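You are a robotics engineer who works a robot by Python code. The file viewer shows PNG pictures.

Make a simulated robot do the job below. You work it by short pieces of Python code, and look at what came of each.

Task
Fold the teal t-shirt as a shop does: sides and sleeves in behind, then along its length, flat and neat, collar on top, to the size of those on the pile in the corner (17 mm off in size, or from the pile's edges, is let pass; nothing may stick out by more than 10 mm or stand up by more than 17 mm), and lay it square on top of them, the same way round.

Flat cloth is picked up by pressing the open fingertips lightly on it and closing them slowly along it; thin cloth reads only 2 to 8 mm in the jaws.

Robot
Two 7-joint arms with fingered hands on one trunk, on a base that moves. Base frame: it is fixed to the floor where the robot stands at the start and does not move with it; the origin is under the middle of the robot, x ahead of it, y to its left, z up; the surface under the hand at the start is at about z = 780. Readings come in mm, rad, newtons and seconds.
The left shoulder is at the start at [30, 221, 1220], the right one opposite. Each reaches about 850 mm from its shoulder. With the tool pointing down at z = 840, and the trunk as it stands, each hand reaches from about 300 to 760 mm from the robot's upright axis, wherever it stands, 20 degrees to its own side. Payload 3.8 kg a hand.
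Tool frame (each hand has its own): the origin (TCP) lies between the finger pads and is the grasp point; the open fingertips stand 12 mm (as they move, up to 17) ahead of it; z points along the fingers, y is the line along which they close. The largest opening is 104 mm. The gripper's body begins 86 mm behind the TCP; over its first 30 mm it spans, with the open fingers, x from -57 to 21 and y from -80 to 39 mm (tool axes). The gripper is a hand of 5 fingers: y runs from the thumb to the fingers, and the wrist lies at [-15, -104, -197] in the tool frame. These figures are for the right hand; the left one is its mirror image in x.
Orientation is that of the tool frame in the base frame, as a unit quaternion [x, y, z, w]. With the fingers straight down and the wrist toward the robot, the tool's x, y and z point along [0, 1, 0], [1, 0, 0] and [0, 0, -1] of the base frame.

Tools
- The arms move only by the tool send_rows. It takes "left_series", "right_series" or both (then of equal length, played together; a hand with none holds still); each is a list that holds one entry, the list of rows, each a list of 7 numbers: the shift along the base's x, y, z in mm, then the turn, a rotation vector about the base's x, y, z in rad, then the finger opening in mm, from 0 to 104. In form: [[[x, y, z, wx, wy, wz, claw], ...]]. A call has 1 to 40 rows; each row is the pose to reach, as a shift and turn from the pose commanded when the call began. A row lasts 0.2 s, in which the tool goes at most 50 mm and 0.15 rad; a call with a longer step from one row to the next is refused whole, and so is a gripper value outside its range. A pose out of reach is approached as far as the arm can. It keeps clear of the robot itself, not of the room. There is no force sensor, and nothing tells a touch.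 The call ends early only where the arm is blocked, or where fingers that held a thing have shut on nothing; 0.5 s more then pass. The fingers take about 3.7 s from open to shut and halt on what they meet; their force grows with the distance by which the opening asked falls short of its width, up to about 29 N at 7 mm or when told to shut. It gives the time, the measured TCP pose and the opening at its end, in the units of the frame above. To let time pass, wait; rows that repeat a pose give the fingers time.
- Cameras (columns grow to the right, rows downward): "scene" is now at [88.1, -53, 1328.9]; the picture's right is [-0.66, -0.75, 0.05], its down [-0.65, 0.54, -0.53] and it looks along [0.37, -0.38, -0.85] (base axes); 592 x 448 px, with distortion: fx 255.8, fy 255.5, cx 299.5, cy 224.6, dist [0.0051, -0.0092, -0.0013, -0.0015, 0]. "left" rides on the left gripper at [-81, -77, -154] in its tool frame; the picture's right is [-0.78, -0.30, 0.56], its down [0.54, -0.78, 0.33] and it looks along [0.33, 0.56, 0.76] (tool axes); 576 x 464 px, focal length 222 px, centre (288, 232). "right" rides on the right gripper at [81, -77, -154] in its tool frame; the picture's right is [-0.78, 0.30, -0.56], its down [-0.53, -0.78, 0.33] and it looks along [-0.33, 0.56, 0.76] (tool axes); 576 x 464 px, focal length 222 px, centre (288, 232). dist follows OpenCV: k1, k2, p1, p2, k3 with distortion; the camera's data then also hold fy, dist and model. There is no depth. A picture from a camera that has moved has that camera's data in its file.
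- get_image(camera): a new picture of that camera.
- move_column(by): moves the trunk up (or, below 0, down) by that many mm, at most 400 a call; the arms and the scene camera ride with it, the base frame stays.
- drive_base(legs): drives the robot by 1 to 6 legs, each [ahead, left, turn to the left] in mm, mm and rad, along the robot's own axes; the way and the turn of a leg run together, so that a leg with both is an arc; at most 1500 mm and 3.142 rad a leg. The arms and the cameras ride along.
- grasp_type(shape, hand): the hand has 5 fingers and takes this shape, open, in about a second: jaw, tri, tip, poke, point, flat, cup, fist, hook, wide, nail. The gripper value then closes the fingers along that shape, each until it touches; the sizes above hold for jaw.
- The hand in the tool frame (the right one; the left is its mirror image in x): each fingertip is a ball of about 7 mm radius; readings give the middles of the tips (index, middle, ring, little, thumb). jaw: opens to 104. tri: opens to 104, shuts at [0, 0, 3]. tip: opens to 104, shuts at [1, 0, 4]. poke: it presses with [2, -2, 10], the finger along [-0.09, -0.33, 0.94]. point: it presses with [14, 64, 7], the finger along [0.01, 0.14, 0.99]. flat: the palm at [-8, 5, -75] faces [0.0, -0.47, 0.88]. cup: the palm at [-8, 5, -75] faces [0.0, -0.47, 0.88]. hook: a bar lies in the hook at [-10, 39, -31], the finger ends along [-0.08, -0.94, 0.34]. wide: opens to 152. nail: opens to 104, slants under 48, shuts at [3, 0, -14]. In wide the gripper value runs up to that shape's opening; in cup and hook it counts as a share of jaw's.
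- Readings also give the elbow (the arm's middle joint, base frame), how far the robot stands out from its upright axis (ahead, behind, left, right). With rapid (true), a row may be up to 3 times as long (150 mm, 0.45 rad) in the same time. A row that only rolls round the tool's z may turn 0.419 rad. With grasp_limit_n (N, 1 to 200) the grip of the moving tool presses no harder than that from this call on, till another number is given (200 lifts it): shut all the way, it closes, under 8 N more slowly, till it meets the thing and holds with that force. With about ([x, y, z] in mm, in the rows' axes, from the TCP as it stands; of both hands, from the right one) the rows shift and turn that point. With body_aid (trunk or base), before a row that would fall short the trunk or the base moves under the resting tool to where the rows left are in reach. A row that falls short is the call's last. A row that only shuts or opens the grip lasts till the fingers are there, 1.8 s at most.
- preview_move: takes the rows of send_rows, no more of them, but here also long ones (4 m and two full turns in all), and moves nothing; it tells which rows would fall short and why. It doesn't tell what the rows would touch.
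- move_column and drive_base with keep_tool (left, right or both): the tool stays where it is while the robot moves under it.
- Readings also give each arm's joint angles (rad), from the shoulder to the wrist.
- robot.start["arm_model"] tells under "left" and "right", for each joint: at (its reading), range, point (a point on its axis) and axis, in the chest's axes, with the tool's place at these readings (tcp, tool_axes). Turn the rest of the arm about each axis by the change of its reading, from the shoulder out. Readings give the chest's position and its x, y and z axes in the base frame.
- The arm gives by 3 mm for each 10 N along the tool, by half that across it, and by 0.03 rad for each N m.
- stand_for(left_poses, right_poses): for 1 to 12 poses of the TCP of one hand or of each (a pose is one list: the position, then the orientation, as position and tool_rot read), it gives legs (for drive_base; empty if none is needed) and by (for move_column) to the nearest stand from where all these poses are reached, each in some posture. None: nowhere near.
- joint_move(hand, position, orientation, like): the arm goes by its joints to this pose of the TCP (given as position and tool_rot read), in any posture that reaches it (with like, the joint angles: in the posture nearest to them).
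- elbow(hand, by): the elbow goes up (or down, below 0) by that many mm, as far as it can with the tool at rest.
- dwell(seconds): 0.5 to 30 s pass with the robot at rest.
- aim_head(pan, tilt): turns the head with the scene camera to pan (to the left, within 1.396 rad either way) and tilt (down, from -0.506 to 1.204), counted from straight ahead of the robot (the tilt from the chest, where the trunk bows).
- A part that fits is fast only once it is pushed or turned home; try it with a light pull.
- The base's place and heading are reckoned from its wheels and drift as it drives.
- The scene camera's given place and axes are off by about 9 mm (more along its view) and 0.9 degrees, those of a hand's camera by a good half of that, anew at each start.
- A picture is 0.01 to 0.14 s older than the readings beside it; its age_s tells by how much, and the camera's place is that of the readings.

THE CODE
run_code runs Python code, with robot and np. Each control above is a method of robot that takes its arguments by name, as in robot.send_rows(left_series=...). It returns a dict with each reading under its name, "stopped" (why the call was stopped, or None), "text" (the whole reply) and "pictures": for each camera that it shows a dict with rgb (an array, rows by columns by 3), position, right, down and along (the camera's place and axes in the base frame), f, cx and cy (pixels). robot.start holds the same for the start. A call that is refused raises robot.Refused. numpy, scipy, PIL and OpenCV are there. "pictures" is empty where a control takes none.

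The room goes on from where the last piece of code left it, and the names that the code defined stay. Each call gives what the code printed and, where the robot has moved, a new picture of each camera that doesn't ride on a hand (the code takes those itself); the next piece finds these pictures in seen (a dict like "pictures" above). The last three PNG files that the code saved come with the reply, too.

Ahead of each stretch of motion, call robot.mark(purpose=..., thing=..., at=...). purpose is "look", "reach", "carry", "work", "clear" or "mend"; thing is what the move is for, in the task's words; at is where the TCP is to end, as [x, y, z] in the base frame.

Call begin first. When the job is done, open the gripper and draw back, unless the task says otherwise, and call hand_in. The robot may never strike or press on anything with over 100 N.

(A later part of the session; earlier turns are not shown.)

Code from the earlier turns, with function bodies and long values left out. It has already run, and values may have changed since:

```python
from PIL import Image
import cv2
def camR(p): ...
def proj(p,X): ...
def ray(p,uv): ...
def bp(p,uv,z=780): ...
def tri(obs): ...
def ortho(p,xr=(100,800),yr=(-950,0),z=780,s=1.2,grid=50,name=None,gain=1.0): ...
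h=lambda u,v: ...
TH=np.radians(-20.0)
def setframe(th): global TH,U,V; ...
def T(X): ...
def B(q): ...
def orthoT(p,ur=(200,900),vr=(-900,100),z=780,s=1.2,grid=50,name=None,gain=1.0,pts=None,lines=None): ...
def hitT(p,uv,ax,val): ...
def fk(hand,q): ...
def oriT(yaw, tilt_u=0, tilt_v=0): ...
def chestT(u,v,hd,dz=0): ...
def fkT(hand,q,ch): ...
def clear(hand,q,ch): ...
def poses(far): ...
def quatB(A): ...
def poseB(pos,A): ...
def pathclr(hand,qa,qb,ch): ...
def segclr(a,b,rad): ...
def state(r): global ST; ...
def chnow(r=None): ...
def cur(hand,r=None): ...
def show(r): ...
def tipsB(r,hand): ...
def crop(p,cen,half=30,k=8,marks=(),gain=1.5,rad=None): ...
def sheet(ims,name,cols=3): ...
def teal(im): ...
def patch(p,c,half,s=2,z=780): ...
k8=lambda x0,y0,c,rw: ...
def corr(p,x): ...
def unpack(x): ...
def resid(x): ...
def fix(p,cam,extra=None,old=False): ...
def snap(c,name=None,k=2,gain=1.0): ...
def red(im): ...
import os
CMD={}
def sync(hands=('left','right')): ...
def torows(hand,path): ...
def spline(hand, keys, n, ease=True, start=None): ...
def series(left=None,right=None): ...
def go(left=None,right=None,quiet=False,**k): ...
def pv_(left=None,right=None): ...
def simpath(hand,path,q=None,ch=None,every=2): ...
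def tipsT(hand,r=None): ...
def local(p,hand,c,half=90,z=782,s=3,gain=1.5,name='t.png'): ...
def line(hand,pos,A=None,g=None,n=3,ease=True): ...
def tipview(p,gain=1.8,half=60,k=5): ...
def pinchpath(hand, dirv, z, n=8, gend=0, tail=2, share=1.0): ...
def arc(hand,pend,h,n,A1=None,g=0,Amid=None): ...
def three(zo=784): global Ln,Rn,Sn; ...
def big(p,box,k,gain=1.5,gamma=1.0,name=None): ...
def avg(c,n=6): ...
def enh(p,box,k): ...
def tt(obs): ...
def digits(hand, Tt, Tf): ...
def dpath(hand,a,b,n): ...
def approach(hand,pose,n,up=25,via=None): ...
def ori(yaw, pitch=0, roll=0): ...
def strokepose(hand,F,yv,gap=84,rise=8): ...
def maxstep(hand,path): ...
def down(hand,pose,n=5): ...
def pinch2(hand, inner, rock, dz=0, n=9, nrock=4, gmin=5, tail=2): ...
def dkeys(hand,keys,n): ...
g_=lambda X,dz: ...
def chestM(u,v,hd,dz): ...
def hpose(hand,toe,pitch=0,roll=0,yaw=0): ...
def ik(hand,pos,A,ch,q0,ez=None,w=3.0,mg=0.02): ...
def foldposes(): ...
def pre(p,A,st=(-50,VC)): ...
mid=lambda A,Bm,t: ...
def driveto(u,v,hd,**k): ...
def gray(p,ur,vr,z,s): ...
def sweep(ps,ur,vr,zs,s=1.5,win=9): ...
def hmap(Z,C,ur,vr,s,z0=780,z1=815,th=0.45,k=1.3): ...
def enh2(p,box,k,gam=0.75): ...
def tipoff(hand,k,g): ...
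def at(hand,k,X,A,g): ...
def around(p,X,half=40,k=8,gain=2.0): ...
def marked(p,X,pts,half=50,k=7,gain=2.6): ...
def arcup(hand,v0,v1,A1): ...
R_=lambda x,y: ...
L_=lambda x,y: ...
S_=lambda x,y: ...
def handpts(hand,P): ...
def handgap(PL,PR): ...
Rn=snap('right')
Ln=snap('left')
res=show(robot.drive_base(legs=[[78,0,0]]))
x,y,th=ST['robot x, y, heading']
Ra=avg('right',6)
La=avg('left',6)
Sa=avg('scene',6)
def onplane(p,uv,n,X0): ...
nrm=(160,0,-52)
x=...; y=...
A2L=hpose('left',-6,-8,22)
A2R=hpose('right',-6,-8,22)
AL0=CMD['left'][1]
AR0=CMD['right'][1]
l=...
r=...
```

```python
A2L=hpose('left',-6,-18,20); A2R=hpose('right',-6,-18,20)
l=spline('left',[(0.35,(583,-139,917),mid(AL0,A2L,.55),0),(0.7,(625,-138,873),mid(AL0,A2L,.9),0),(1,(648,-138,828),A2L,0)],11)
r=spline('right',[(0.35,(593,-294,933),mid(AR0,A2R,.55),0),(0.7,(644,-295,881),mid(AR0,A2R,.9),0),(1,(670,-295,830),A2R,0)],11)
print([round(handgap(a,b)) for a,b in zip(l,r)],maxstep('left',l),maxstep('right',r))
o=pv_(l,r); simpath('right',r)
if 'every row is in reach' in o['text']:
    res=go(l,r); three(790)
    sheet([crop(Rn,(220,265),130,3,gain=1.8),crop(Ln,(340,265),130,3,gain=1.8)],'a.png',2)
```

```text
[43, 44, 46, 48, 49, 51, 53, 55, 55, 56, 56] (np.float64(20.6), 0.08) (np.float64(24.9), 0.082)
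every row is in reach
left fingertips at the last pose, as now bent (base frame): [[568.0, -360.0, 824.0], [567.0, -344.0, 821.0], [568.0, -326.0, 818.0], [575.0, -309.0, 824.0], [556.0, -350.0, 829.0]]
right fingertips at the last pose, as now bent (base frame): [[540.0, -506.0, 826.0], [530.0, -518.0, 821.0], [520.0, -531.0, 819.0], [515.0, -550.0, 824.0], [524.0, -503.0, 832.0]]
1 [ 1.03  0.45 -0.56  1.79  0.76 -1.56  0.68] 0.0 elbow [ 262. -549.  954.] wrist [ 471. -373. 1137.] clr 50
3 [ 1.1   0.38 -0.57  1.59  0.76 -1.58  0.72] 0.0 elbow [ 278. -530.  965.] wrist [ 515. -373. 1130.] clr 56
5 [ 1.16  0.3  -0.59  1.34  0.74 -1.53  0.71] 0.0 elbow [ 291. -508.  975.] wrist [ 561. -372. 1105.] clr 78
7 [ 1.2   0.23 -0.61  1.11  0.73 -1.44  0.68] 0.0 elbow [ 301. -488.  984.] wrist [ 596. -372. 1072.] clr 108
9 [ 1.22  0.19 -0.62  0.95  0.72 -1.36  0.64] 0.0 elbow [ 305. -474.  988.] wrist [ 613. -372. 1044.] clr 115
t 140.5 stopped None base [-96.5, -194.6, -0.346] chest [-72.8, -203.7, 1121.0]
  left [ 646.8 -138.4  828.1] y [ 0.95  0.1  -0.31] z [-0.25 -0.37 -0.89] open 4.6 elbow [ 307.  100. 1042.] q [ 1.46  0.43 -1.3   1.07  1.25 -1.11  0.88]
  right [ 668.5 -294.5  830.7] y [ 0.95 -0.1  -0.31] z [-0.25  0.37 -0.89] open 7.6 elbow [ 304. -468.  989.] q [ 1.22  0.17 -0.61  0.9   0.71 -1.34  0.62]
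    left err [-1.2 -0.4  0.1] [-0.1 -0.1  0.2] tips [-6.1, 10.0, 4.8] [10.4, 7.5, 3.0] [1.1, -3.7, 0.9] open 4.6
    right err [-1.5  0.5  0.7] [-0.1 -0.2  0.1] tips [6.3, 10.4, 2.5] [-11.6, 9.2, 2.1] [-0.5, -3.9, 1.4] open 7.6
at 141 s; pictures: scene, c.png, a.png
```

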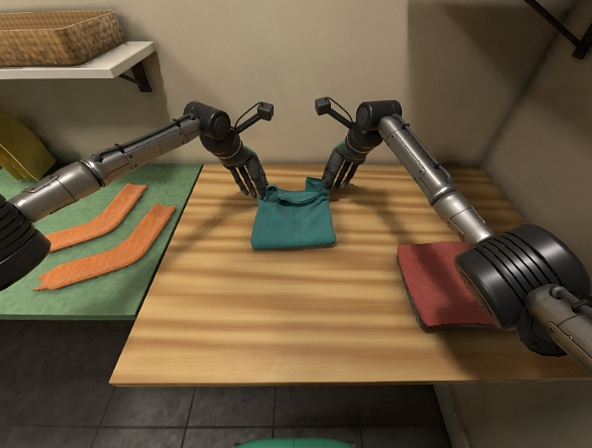

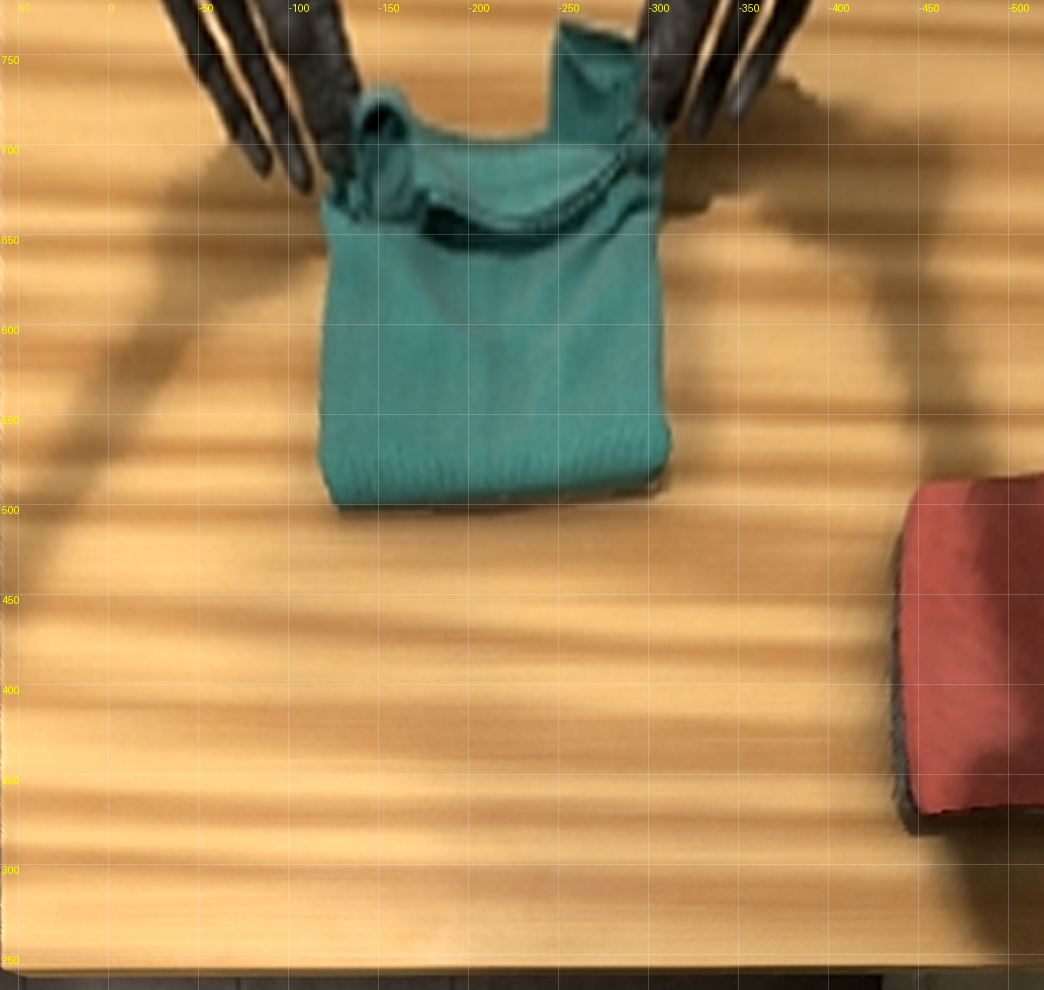

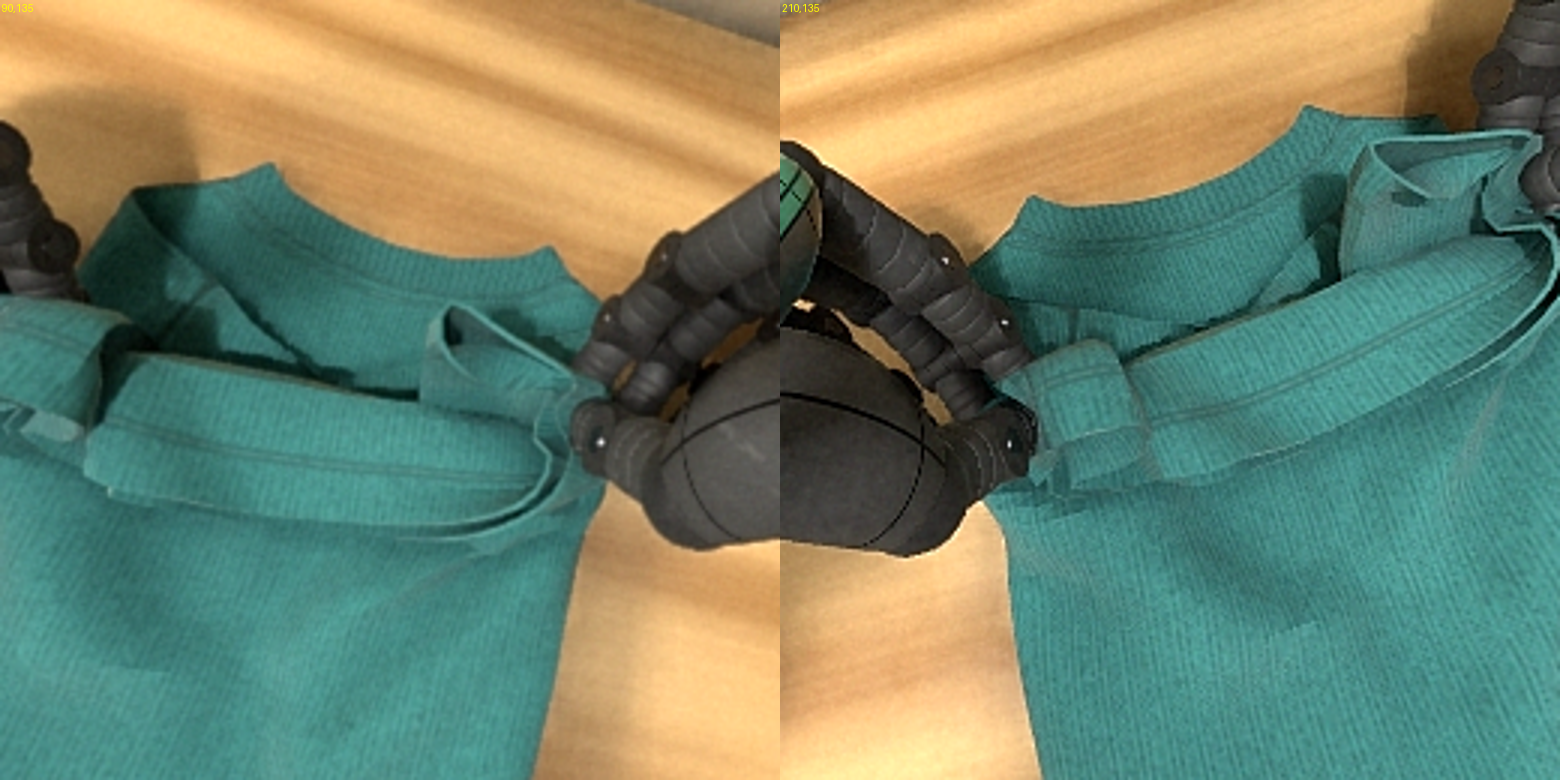

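```python
Ra=avg('right',6);La=avg('left',6);Sa=avg('scene',6)
def ov(p,ur=(470,760),vr=(-340,-90),z=785,s=3,gain=1.7,pts=None):
    orthoT(p,ur=ur,vr=vr,z=z,s=s,grid=20,name='t.png',gain=gain,pts=pts); im=Image.open('t.png').copy(); os.remove('t.png'); return im
sheet([ov(La),ov(Ra)],'a.png',2)
sheet([ov(La,z=800),ov(Ra,z=800)],'b.png',2)
crop(Sa,(295,215),55,9,gain=1.6).save('c.png')
```

```text
at 141 s; pictures: a.png, b.png, c.png
```

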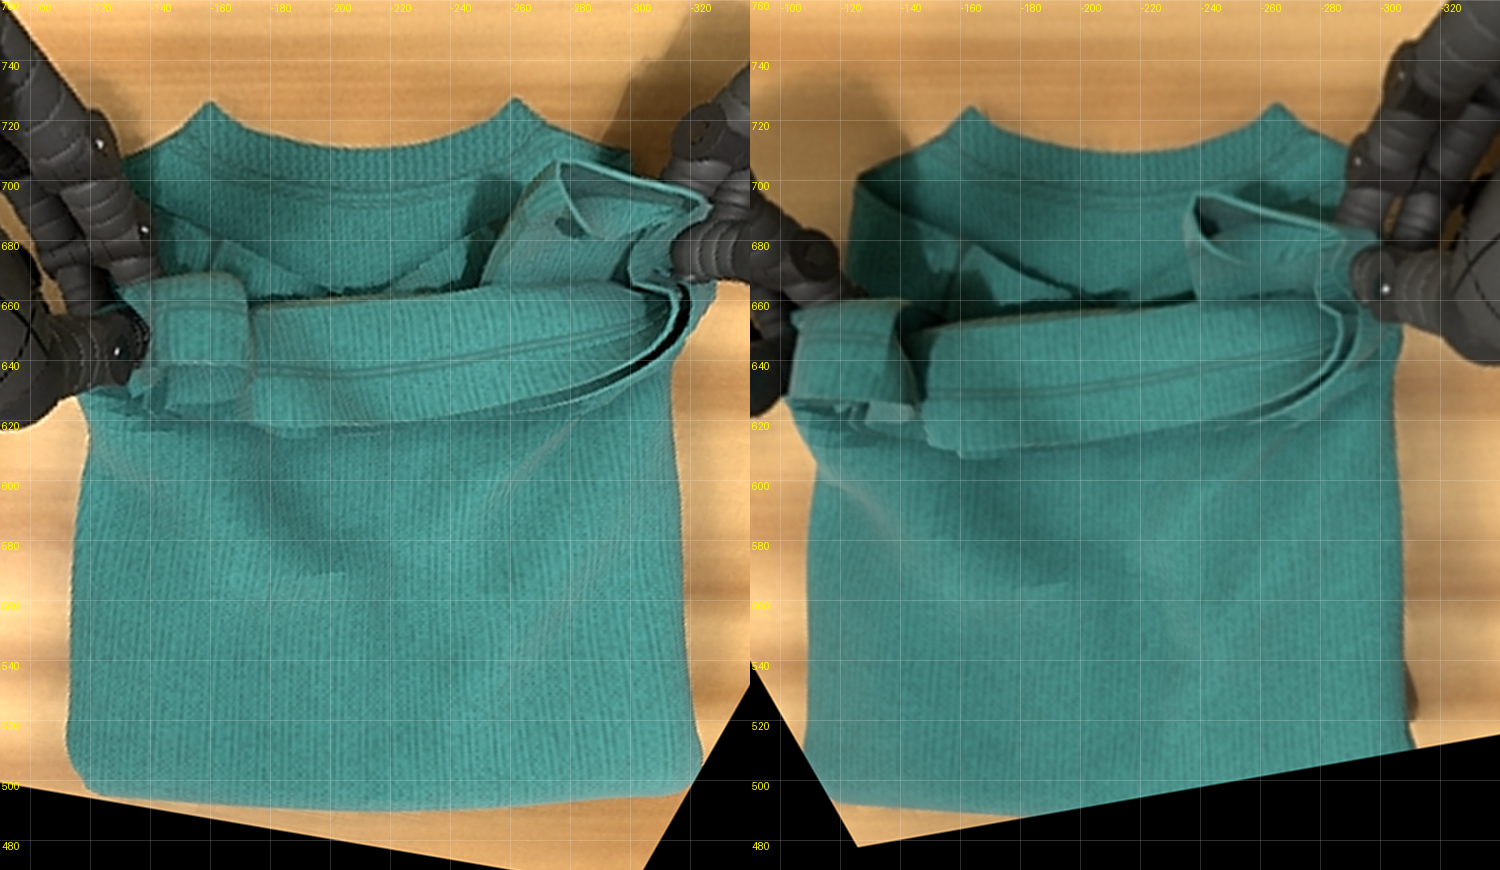

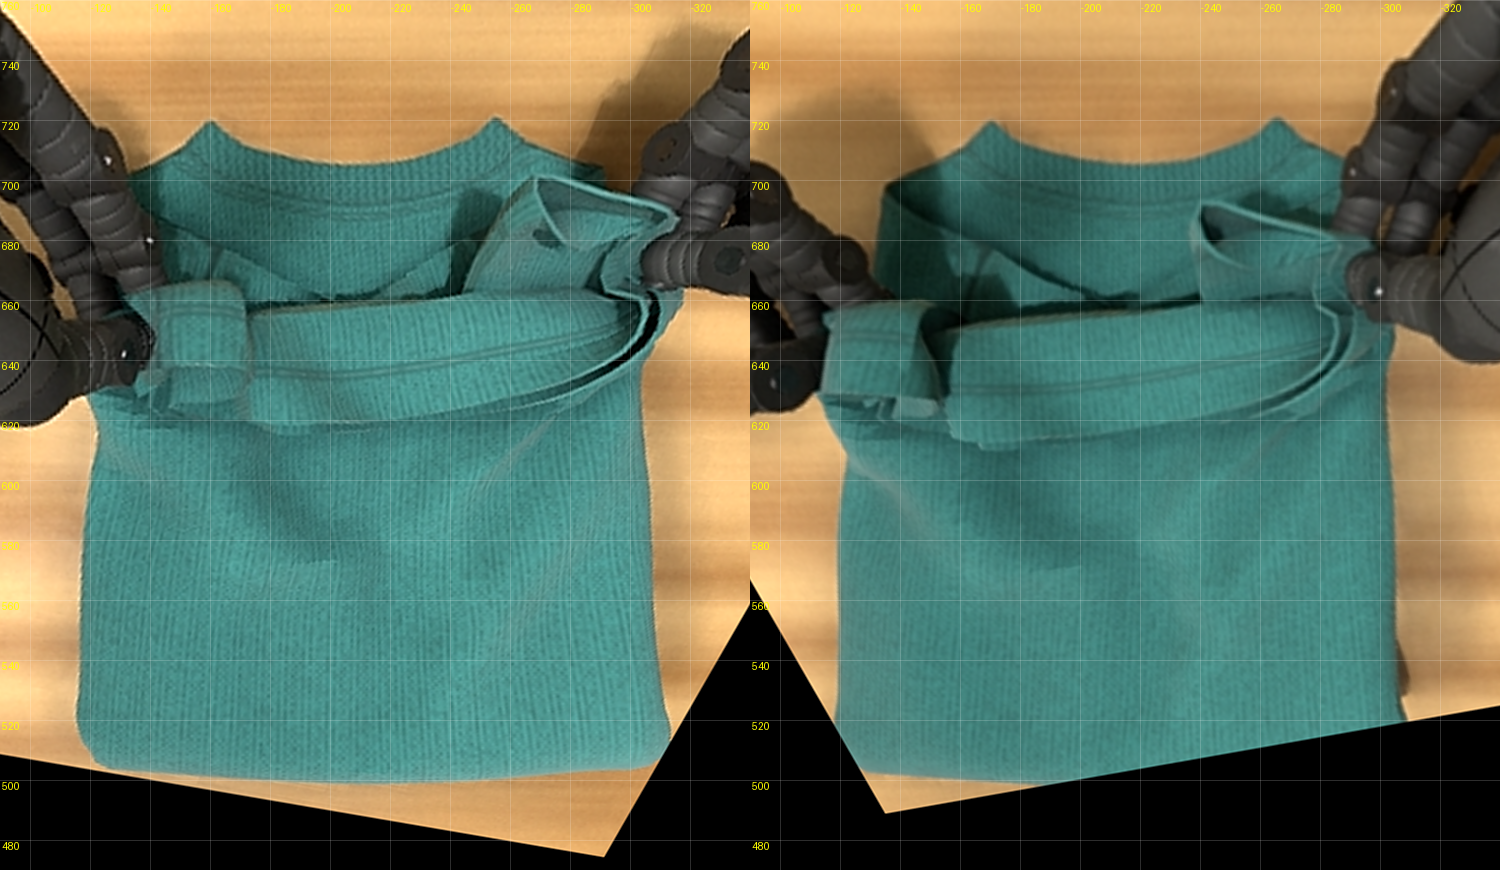

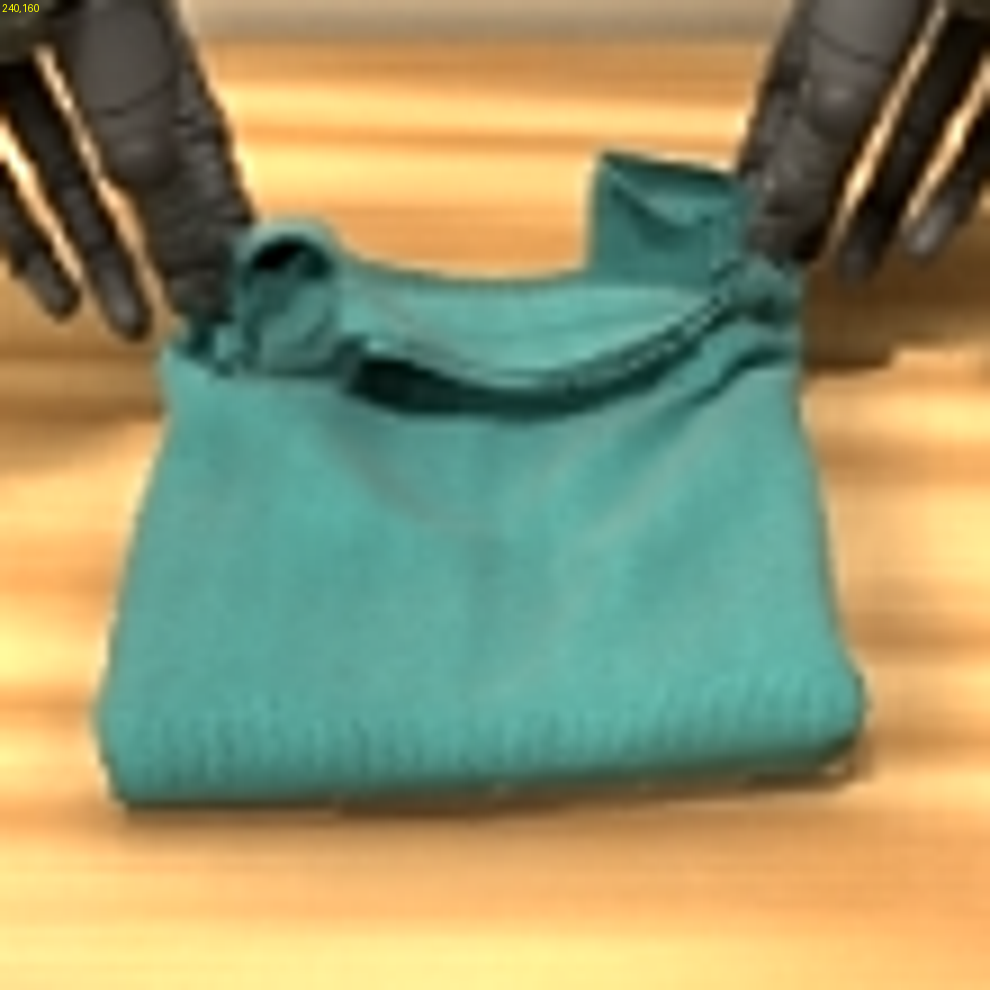

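```python
def release(hand,Xt,A1,g1=24,n1=3,n2=5):
    p0,A0,_=CMD[hand]
    Pa=at(hand,'thumb',Xt,A0,0)
    a=spline(hand,[(1,)+Pa],n1)
    b=[at(hand,'thumb',Xt,mid(A0,A1,i/n2),g1*i/n2) for i in range(1,n2+1)]
    return a+b
print(tipsT('left').round(1)); print(tipsT('right').round(1))
A3L=hpose('left',-2,0,18); A3R=hpose('right',-2,0,18)
l=release('left',(641,-139,812),A3L); r=release('right',(661,-293,812),A3R)
print([round(handgap(a,b)) for a,b in zip(l,r)],maxstep('left',l),maxstep('right',r))
o=pv_(l,r)
if 'every row is in reach' in o['text']:
    res=go(l,r)
    Ra=avg('right',4);La=avg('left',4);Sa=avg('scene',4)
    sheet([ov(La,z=800,pts=list(tipsT('left'))+list(tipsT('right'))),ov(Ra,z=800)],'a.png',2)
    crop(Sa,(295,215),55,9,gain=1.6).save('c.png')
```

```text
[[ 656.4 -144.8  822.7]
 [ 651.1 -129.2  819.7]
 [ 645.2 -112.4  817.7]
 [ 645.4  -94.   823.7]
 [ 642.9 -138.1  828.1]]
[[ 678.9 -288.8  827.3]
 [ 674.3 -305.4  822.2]
 [ 669.1 -320.5  820.2]
 [ 670.4 -339.   824.9]
 [ 664.3 -294.1  830.5]]
[56, 57, 57, 53, 50, 48, 45, 43] (np.float64(6.4), 0.065) (np.float64(7.2), 0.065)
every row is in reach
left fingertips at the last pose, as now bent (base frame): [[580.0, -364.0, 814.0], [582.0, -349.0, 810.0], [584.0, -331.0, 807.0], [591.0, -314.0, 814.0], [568.0, -354.0, 815.0]]
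right fingertips at the last pose, as now bent (base frame): [[550.0, -507.0, 814.0], [542.0, -522.0, 810.0], [534.0, -535.0, 807.0], [528.0, -554.0, 813.0], [533.0, -507.0, 814.0]]
t 142.7 stopped None base [-96.5, -194.5, -0.346] chest [-72.6, -203.6, 1121.0]
  left [ 659.4 -137.9  815.2] y [1.   0.04 0.  ] z [ 0.01 -0.31 -0.95] open 22.6 elbow [ 290.  131. 1025.] q [ 1.39  0.54 -1.35  1.3   0.94 -0.87  1.  ]
  right [ 678.8 -294.5  814.5] y [ 1.   -0.03  0.01] z [ 0.02  0.31 -0.95] open 24.6 elbow [ 273. -496.  945.] q [ 1.04  0.27 -0.64  1.19  0.57 -1.1   0.62]
    left err [-0.7 -0.4  0.5] [-0.2 -0.1  0.1] tips [-6.1, 19.1, 4.0] [11.6, 19.1, 3.9] [0.7, -20.0, 3.2] open 22.6
    right err [-1.3  0.  -0.2] [-0.  -0.3  0.1] tips [6.1, 18.9, 3.8] [-11.4, 19.4, 3.5] [0.0, -20.1, 2.8] open 24.6
at 143 s; pictures: scene, a.png, c.png
```

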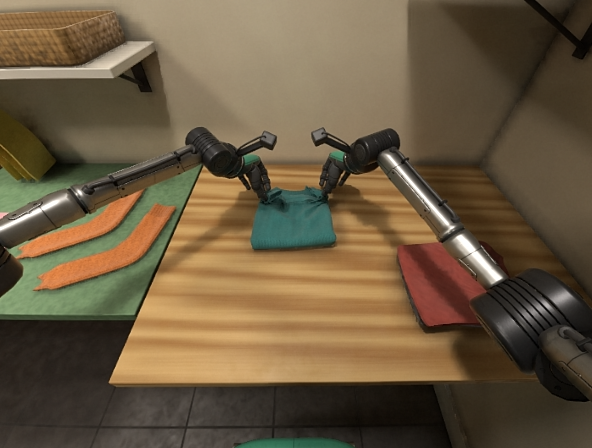

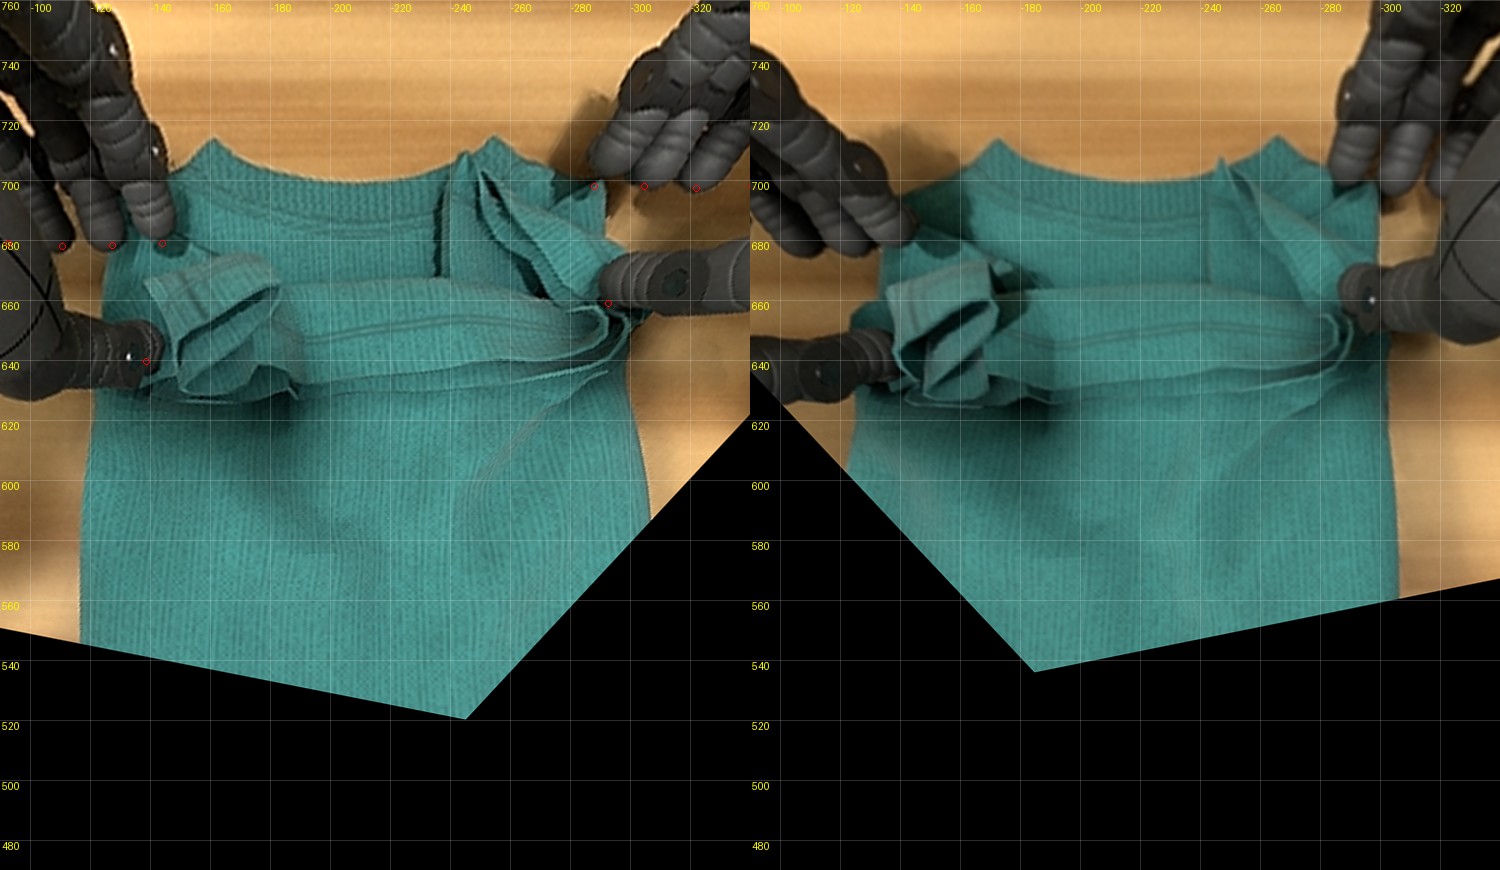

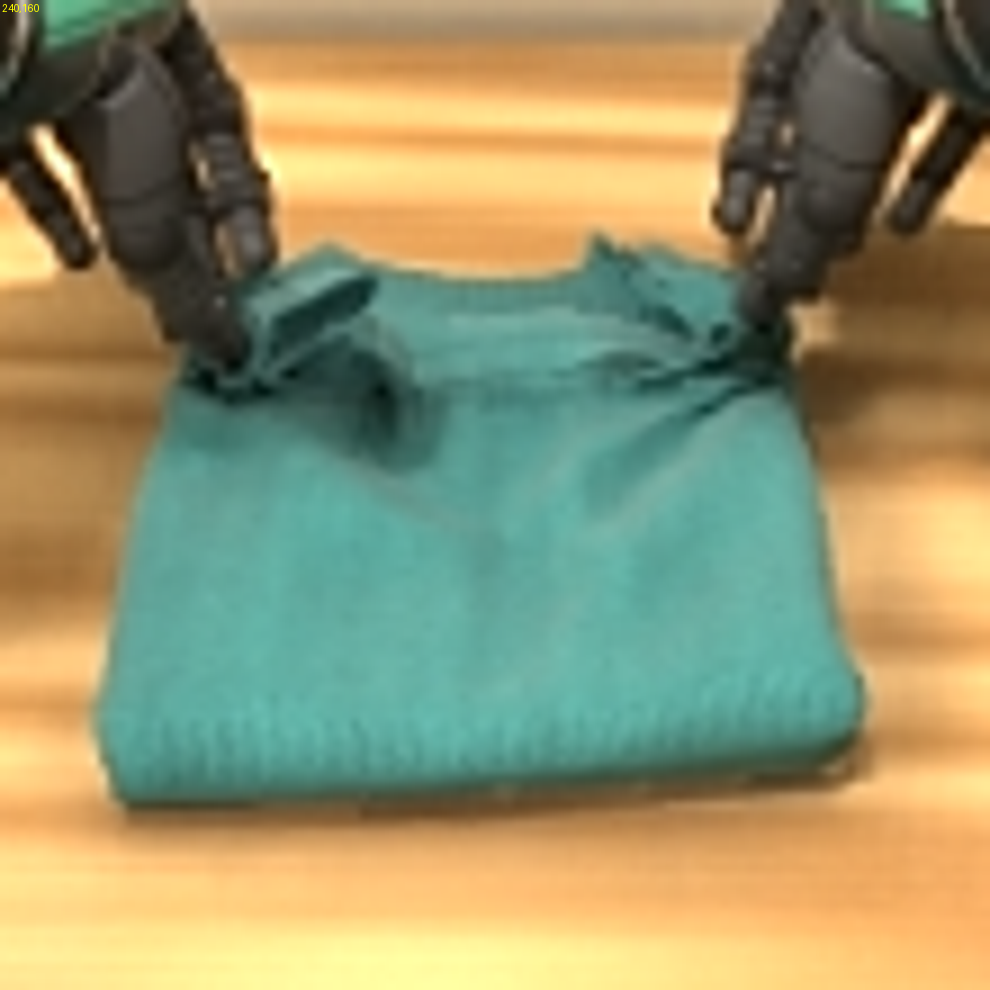

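```python
A4L=hpose('left',0,10,18); A4R=hpose('right',0,10,18)
def sweep(hand,pts,A1,g,n,k='thumb'):
    A0=CMD[hand][1]
    return spline(hand,[(t,)+at(hand,k,X,mid(A0,A1,min(1,t*1.6)),g) for t,X in pts],n,ease=False)
l=sweep('left',[(0.4,(675,-139,808)),(0.78,(712,-138,805)),(1,(720,-138,835))],A4L,24,10)
r=sweep('right',[(0.4,(688,-294,807)),(0.78,(716,-295,804)),(1,(722,-295,835))],A4R,24,10)
print([round(handgap(a,b)) for a,b in zip(l,r)],maxstep('left',l),maxstep('right',r))
o=pv_(l,r); simpath('right',r)
robot.mark(purpose='work',thing='smooth the hem of the teal t-shirt',at=[float(x) for x in B(r[-1][0])])
if 'every row is in reach' in o['text']:
    res=go(l,r)
    Ra=avg('right',4);La=avg('left',4);Sa=avg('scene',4)
    sheet([ov(La,z=795,ur=(540,780)),ov(Ra,z=795,ur=(540,780))],'a.png',2)
    crop(Sa,(295,215),55,9,gain=1.6).save('c.png')
```

```text
[43, 44, 44, 45, 46, 46, 47, 48, 48, 48] (np.float64(18.7), 0.028) (np.float64(19.3), 0.028)
every row is in reach
left fingertips at the last pose, as now bent (base frame): [[662.0, -394.0, 843.0], [668.0, -379.0, 838.0], [674.0, -363.0, 837.0], [681.0, -346.0, 844.0], [628.0, -376.0, 835.0]]
right fingertips at the last pose, as now bent (base frame): [[614.0, -531.0, 843.0], [609.0, -547.0, 837.0], [605.0, -563.0, 836.0], [598.0, -580.0, 843.0], [576.0, -524.0, 835.0]]
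1 [ 1.05  0.26 -0.64  1.14  0.56 -1.02  0.59] 0.0 elbow [ 276. -493.  946.] wrist [ 577. -367.  990.] clr 133
3 [ 1.05  0.25 -0.65  1.1   0.55 -0.94  0.56] 0.0 elbow [ 277. -490.  948.] wrist [ 582. -369.  982.] clr 133
5 [ 1.09  0.22 -0.65  1.    0.56 -0.87  0.51] 0.0 elbow [ 284. -482.  955.] wrist [ 593. -370.  976.] clr 130
7 [ 1.11  0.2  -0.65  0.93  0.57 -0.81  0.47] 0.0 elbow [ 288. -475.  960.] wrist [ 601. -371.  972.] clr 127
9 [ 1.16  0.2  -0.64  0.95  0.58 -0.87  0.47] 0.0 elbow [ 295. -476.  972.] wrist [ 606. -371. 1003.] clr 122
t 145.4 stopped None base [-96.5, -194.5, -0.346] chest [-72.5, -204.0, 1120.7]
  left [ 737.4 -136.9  841.4] y [0.98 0.   0.18] z [ 0.17 -0.31 -0.94] open 22.9 elbow [ 310.   87. 1035.] q [ 1.44  0.38 -1.34  0.96  0.98 -0.66  0.79]
  right [ 739.8 -296.1  841. ] y [ 0.98 -0.    0.18] z [ 0.17  0.31 -0.94] open 24.6 elbow [ 294. -480.  972.] q [ 1.16  0.21 -0.66  0.96  0.59 -0.86  0.5 ]
    left err [-1.   0.2  0.5] [-0.1 -0.2 -0. ] tips [-6.1, 19.1, 4.0] [11.6, 19.1, 3.9] [0.7, -20.0, 3.2] open 22.9
    right err [-0.6 -0.3  0.1] [ 0.1 -0.2 -0.2] tips [6.1, 18.9, 3.8] [-11.4, 19.4, 3.5] [0.0, -20.1, 2.8] open 24.6
at 145 s; pictures: scene, a.png, c.png
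```

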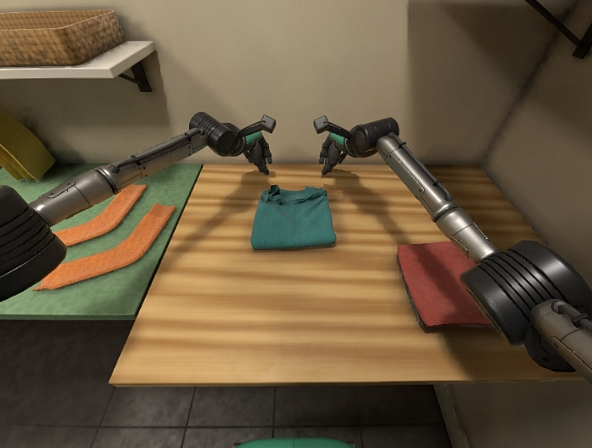

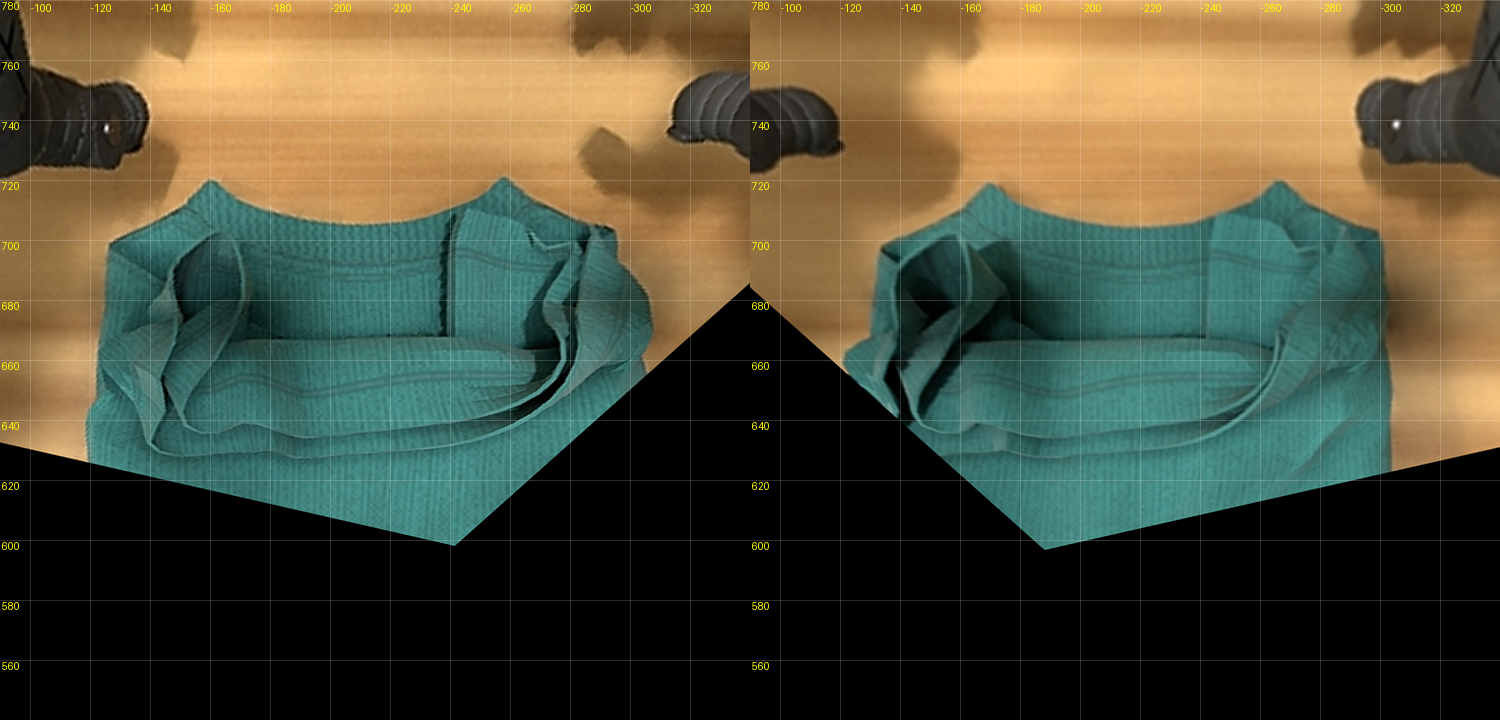

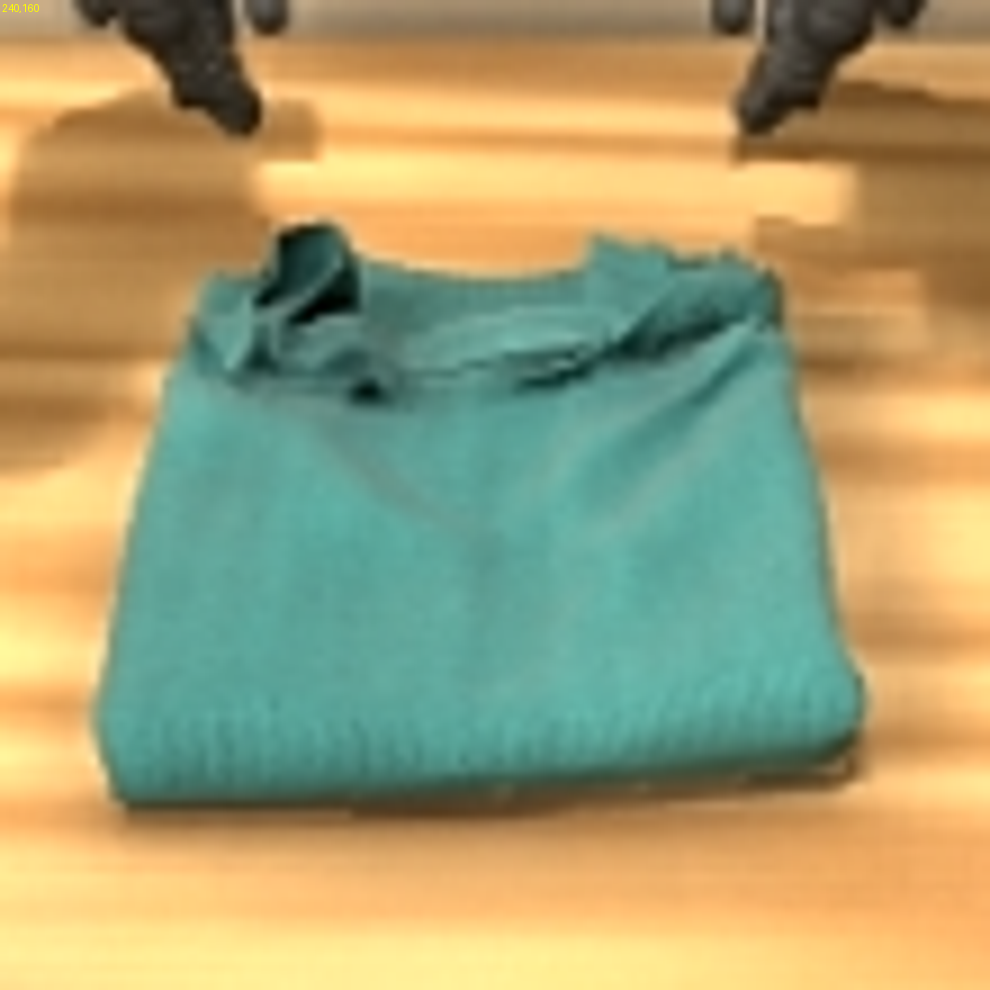

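```python
def stereo(pa,pb,ur,vr,zs=np.arange(778,836,1.0),s=2,win=9,step=10):
    cs=[]
    for z in zs:
        a=orthoT(pa,ur=ur,vr=vr,z=z,s=s,gain=1.5).astype(np.float32).sum(2); b=orthoT(pb,ur=ur,vr=vr,z=z,s=s,gain=1.5).astype(np.float32).sum(2)
        a=np.log(a+20);b=np.log(b+20)
        a=cv2.GaussianBlur(a,(0,0),1.0)-cv2.GaussianBlur(a,(0,0),5); b=cv2.GaussianBlur(b,(0,0),1.0)-cv2.GaussianBlur(b,(0,0),5)
        G=lambda x:cv2.GaussianBlur(x,(0,0),win)
        cs.append(G(a*b)/np.sqrt(G(a*a)*G(b*b)+1e-12))
    cs=np.array(cs); Z=zs[cs.argmax(0)]; C=cs.max(0)
    print('     '+' '.join('%5d'%v for v in np.arange(vr[1]-5,vr[0],-step)))
    for u in np.arange(ur[1]-5,ur[0],-step):
        print('%4d '%u+' '.join(('%5d'%(Z[int((ur[1]-u)*s),int((vr[1]-v)*s)]-780) if C[int((ur[1]-u)*s),int((vr[1]-v)*s)]>0.55 else '    .') for v in np.arange(vr[1]-5,vr[0],-step)))
    return Z,C
Ra=avg('right',10);La=avg('left',10)
Z,C=stereo(La,Ra,(600,740),(-315,-110))
sheet([crop(La,(380,340),125,3,gain=1.8),crop(Ra,(200,340),125,3,gain=1.8)],'a.png',2)
```

```text
-115  -125  -135  -145  -155  -165  -175  -185  -195  -205  -215  -225  -235  -245  -255  -265  -275  -285  -295  -305
 735     .     .     .    55     .    22    22    20    21    55    54    53    53    53    24    51    -2    51     .     .
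 725     .     .     .     .    50    49     .    46    48    55    36    34    40    44    40    -2    -1    51    -2     .
 715    -2     .     .    43     .     .     2     2     3     9     9    55     .     .     .     .     4     3     .     6
 705    54     .     .     .     .     .     .     3     9    15     2     .     .     9     .     .     .     .     .     5
 695     .     .     .     .    26     .     .     .     .    21    21     .     .     8    12     .     .    17     .    44
 685     2     .     .     .     .     .     .     .     .     .     .     .     8     8     .     .     .     .     .     .
 675     .     .     .    33     .     .     4    -2    -2    -2    -2    -2     9     8     .     .     .     .     .     .
 665     .     .     .     .     .    29     3     0    14    18    13    14    10     .     .     .     .     .     .     .
 655     .     .     .     .    27    29    29    24    16    20    24    26    26    26     .     .     .     .     .     .
 645     .     .     .    25    25    26    26    22    19    21    26    27    28    32     .     .    14     .     .     .
 635     .     .     .     .     .     .    25    25    21    22    24    25    28    33     .     .    13    15     .     .
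 625     .     .     .     .     .     .     .     .    18    20    20    18    27     .     .     .     .     .     .     .
 615     .     .     .     .     .     .     .     .     .     .     .     .     .     .     .     .     .     .     .     .
 605     .     .     .     .     .     .     .     .     .     .     1     .     .     .     .     .     .     .     .     .
at 145 s; pictures: a.png
```

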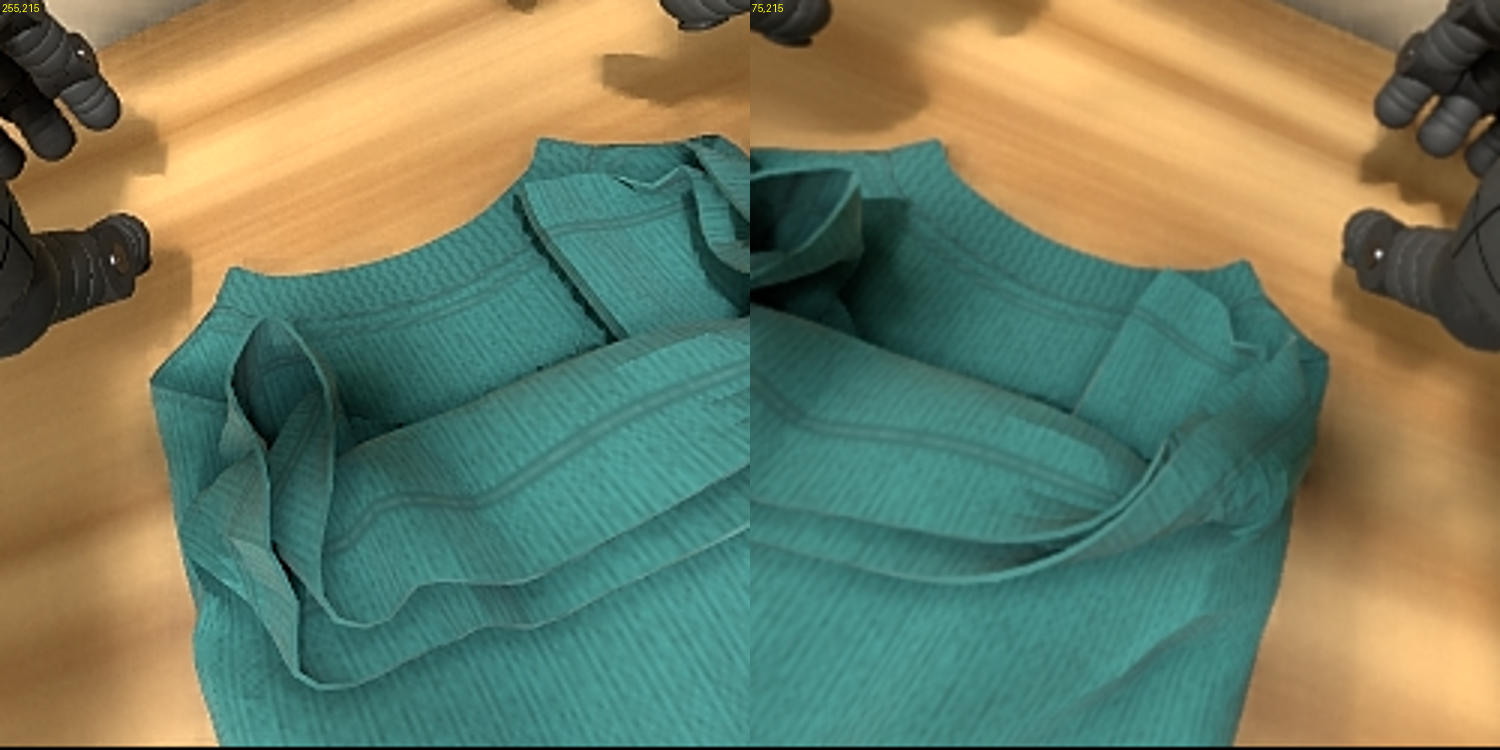

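```python
A5L=hpose('left',4,15,9); A5R=hpose('right',28,15,8)
def stroke(hand,A,back,pts,n1=7,n2=10,k='mid'):
    A0=CMD[hand][1]; g0=CMD[hand][2]
    Pb=at(hand,k,back,A,0); Ps=at(hand,k,pts[0],A,0)
    a=spline(hand,[(0.65,Pb[0],A,0),(1,Ps[0],A,0)],n1,ease=False)
    d=np.cumsum([np.linalg.norm(np.subtract(pts[i+1],pts[i])) for i in range(len(pts)-1)]); d/=d[-1]
    b=spline(hand,[(float(t),)+at(hand,k,X,A,0) for t,X in zip(d,pts[1:])],n2,ease=False,start=a[-1])
    return a+b
l=stroke('left',A5L,(622,-160,835),[(613,-160,803),(635,-159,800.5),(712,-156,800),(722,-156,830)])
r=stroke('right',A5R,(628,-236,838),[(618,-236,804),(640,-237,801.5),(712,-243,800),(722,-243,830)])
print([round(handgap(a,b)) for a,b in zip(l,r)],maxstep('left',l),maxstep('right',r))
o=pv_(l,r); simpath('right',r,every=3); simpath('left',l,every=3);
```

```text
[21, 0, -15, -21, -20, -20, -20, -18, -17, -15, -13, -11, -9, -8, -8, -8, -8] (np.float64(41.2), 0.04) (np.float64(43.5), 0.107)
every row is in reach
left fingertips at the last pose, as now bent (base frame): [[631.0, -406.0, 835.0], [638.0, -391.0, 833.0], [645.0, -375.0, 834.0], [652.0, -359.0, 843.0], [599.0, -385.0, 825.0]]
right fingertips at the last pose, as now bent (base frame): [[605.0, -465.0, 834.0], [608.0, -482.0, 832.0], [610.0, -499.0, 834.0], [611.0, -516.0, 844.0], [568.0, -477.0, 824.0]]
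2 [ 0.96  0.37 -0.74  1.47  0.64 -0.95  0.41] 0.0 elbow [ 254. -525.  931.] wrist [ 520. -344. 1000.] clr 140
5 [ 0.91  0.43 -0.78  1.56  0.71 -0.91  0.27] 0.0 elbow [ 240. -541.  924.] wrist [ 499. -346.  985.] clr 144
8 [ 0.94  0.39 -0.79  1.41  0.75 -0.83  0.19] 0.0 elbow [ 248. -527.  926.] wrist [ 522. -347.  963.] clr 142
11 [ 1.05  0.3  -0.79  1.16  0.85 -0.78  0.04] 0.0 elbow [ 273. -502.  945.] wrist [ 565. -351.  962.] clr 134
14 [ 1.13  0.22 -0.78  0.95  0.93 -0.74 -0.09] 0.0 elbow [ 289. -480.  963.] wrist [ 593. -353.  964.] clr 126
2 [ 1.34  0.62 -1.36  1.58  0.56 -0.89  1.19] 0.0 elbow [ 276.  151. 1018.] wrist [ 494.  -95. 1000.] clr 350
5 [ 1.29  0.65 -1.38  1.7   0.42 -0.95  1.27] 0.0 elbow [ 266.  160. 1008.] wrist [ 460. -105.  981.] clr 353
8 [ 1.29  0.6  -1.4   1.57  0.42 -0.86  1.24] 0.0 elbow [ 273.  145. 1003.] wrist [ 484. -104.  962.] clr 366
11 [ 1.33  0.5  -1.4   1.34  0.51 -0.77  1.14] 0.0 elbow [ 289.  119. 1009.] wrist [ 529. -102.  961.] clr 367
14 [ 1.37  0.41 -1.4   1.16  0.6  -0.7   1.05] 0.0 elbow [ 301.   96. 1014.] wrist [ 559. -101.  962.] clr 367
at 145 s; pictures: scene
```

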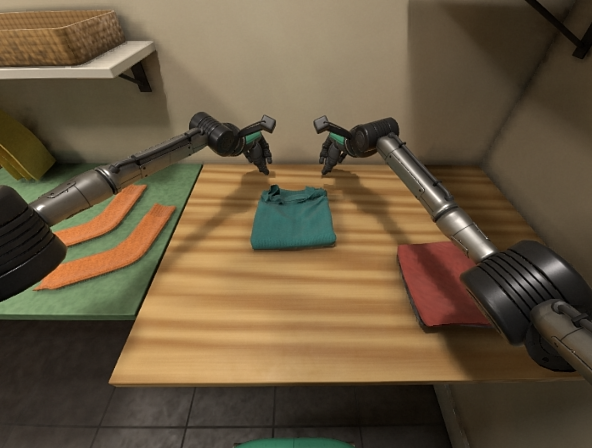

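```python
A5R=hpose('right',12,15,6)
r=stroke('right',A5R,(625,-178,836),[(612,-166,803),(635,-162,800.5),(712,-156,800),(724,-160,832)],n1=8,n2=10)
AWL=hpose('left',62,0,5)
l=spline('left',[(0.3,(700,-40,875),mid(CMD['left'][1],AWL,.45),50),(0.5,(660,-30,885),mid(CMD['left'][1],AWL,.8),72),(1,(630,-50,880),AWL,104)],18,ease=False)
print([round(handgap(a,b)) for a,b in zip(l,r)],maxstep('left',l),maxstep('right',r))
o=pv_(l,r); simpath('right',r,every=3); simpath('left',l,every=3);
```

```text
[49, 60, 74, 87, 98, 104, 112, 120, 112, 104, 92, 80, 70, 63, 56, 45, 39, 40] (np.float64(27.8), 0.107) (np.float64(47.7), 0.053)
every row is in reach
left fingertips at the last pose, as now bent (base frame): [[570.0, -282.0, 877.0], [587.0, -280.0, 876.0], [604.0, -277.0, 878.0], [620.0, -277.0, 889.0], [571.0, -242.0, 878.0]]
right fingertips at the last pose, as now bent (base frame): [[637.0, -391.0, 836.0], [635.0, -408.0, 834.0], [633.0, -425.0, 837.0], [629.0, -441.0, 847.0], [599.0, -392.0, 826.0]]
2 [ 0.98  0.23 -0.78  1.42  0.32 -1.05  0.72] 0.0 elbow [ 264. -482.  928.] wrist [ 512. -279. 1002.] clr 139
5 [ 0.94  0.21 -0.87  1.54  0.21 -1.11  0.75] 0.0 elbow [ 255. -475.  916.] wrist [ 471. -239.  995.] clr 143
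8 [ 0.92  0.18 -0.9   1.44  0.17 -1.03  0.77] 0.0 elbow [ 252. -465.  912.] wrist [ 476. -229.  964.] clr 144
11 [ 1.02  0.09 -0.88  1.2   0.22 -0.92  0.71] 0.0 elbow [ 273. -440.  933.] wrist [ 520. -224.  963.] clr 137
14 [ 1.14 -0.01 -0.87  0.93  0.28 -0.81  0.63] 0.0 elbow [ 291. -412.  961.] wrist [ 560. -222.  963.] clr 127
17 [ 1.21 -0.02 -0.85  0.88  0.34 -0.83  0.58] 0.0 elbow [ 301. -408.  980.] wrist [ 575. -226.  995.] clr 119
2 [ 1.44  0.53 -1.22  0.98  1.39 -0.75  0.12] 0.0 elbow [ 296.  129. 1041.] wrist [ 609.   27. 1032.] clr 423
5 [ 1.44  0.57 -1.13  0.94  1.59 -0.94 -0.33] 0.0 elbow [ 291.  141. 1047.] wrist [ 613.   71. 1055.] clr 426
8 [ 1.46  0.58 -1.1   0.93  1.69 -1.15 -0.65] 0.0 elbow [ 292.  143. 1053.] wrist [ 615.   82. 1073.] clr 426
11 [ 1.45  0.61 -1.11  0.99  1.7  -1.19 -0.68] 0.0 elbow [ 287.  151. 1052.] wrist [ 608.   80. 1075.] clr 426
14 [ 1.45  0.61 -1.11  1.02  1.71 -1.22 -0.72] 0.0 elbow [ 287.  152. 1052.] wrist [ 605.   72. 1076.] clr 421
17 [ 1.46  0.58 -1.12  1.    1.71 -1.25 -0.76] 0.0 elbow [ 292.  142. 1052.] wrist [ 609.   57. 1075.] clr 410
at 145 s; pictures: scene
```

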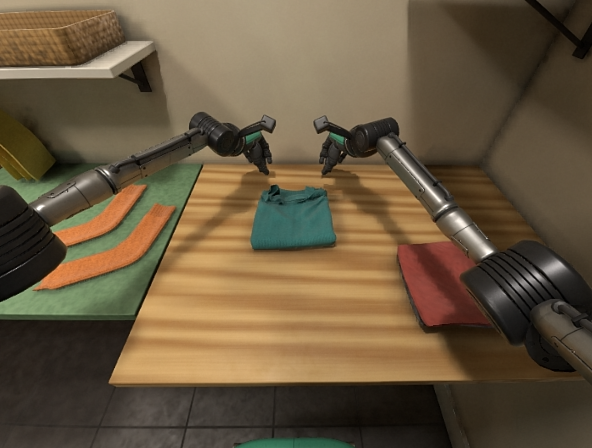

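```python
S0=snap('scene')
print('bracket bottom',onplane(S0,(152,93),(1,0,0),(850,0,0)).round(),'shelf back corner',onplane(S0,(153,52),(1,0,0),(850,0,0)).round())
zs=onplane(S0,(153,52),(1,0,0),(850,0,0))[2]
print('front corner',onplane(S0,(110,70),(0,0,1),(0,0,zs)).round(), T(np.array(S0['position'])).round())
crop(S0,(110,90),90,5,gain=1.5).save('a.png')
```

```text
bracket bottom [850. 150. 986.] shelf back corner [ 850.  111. 1076.]
front corner [ 714.  143. 1076.] [ 149. -223. 1235.]
at 145 s; pictures: a.png
```

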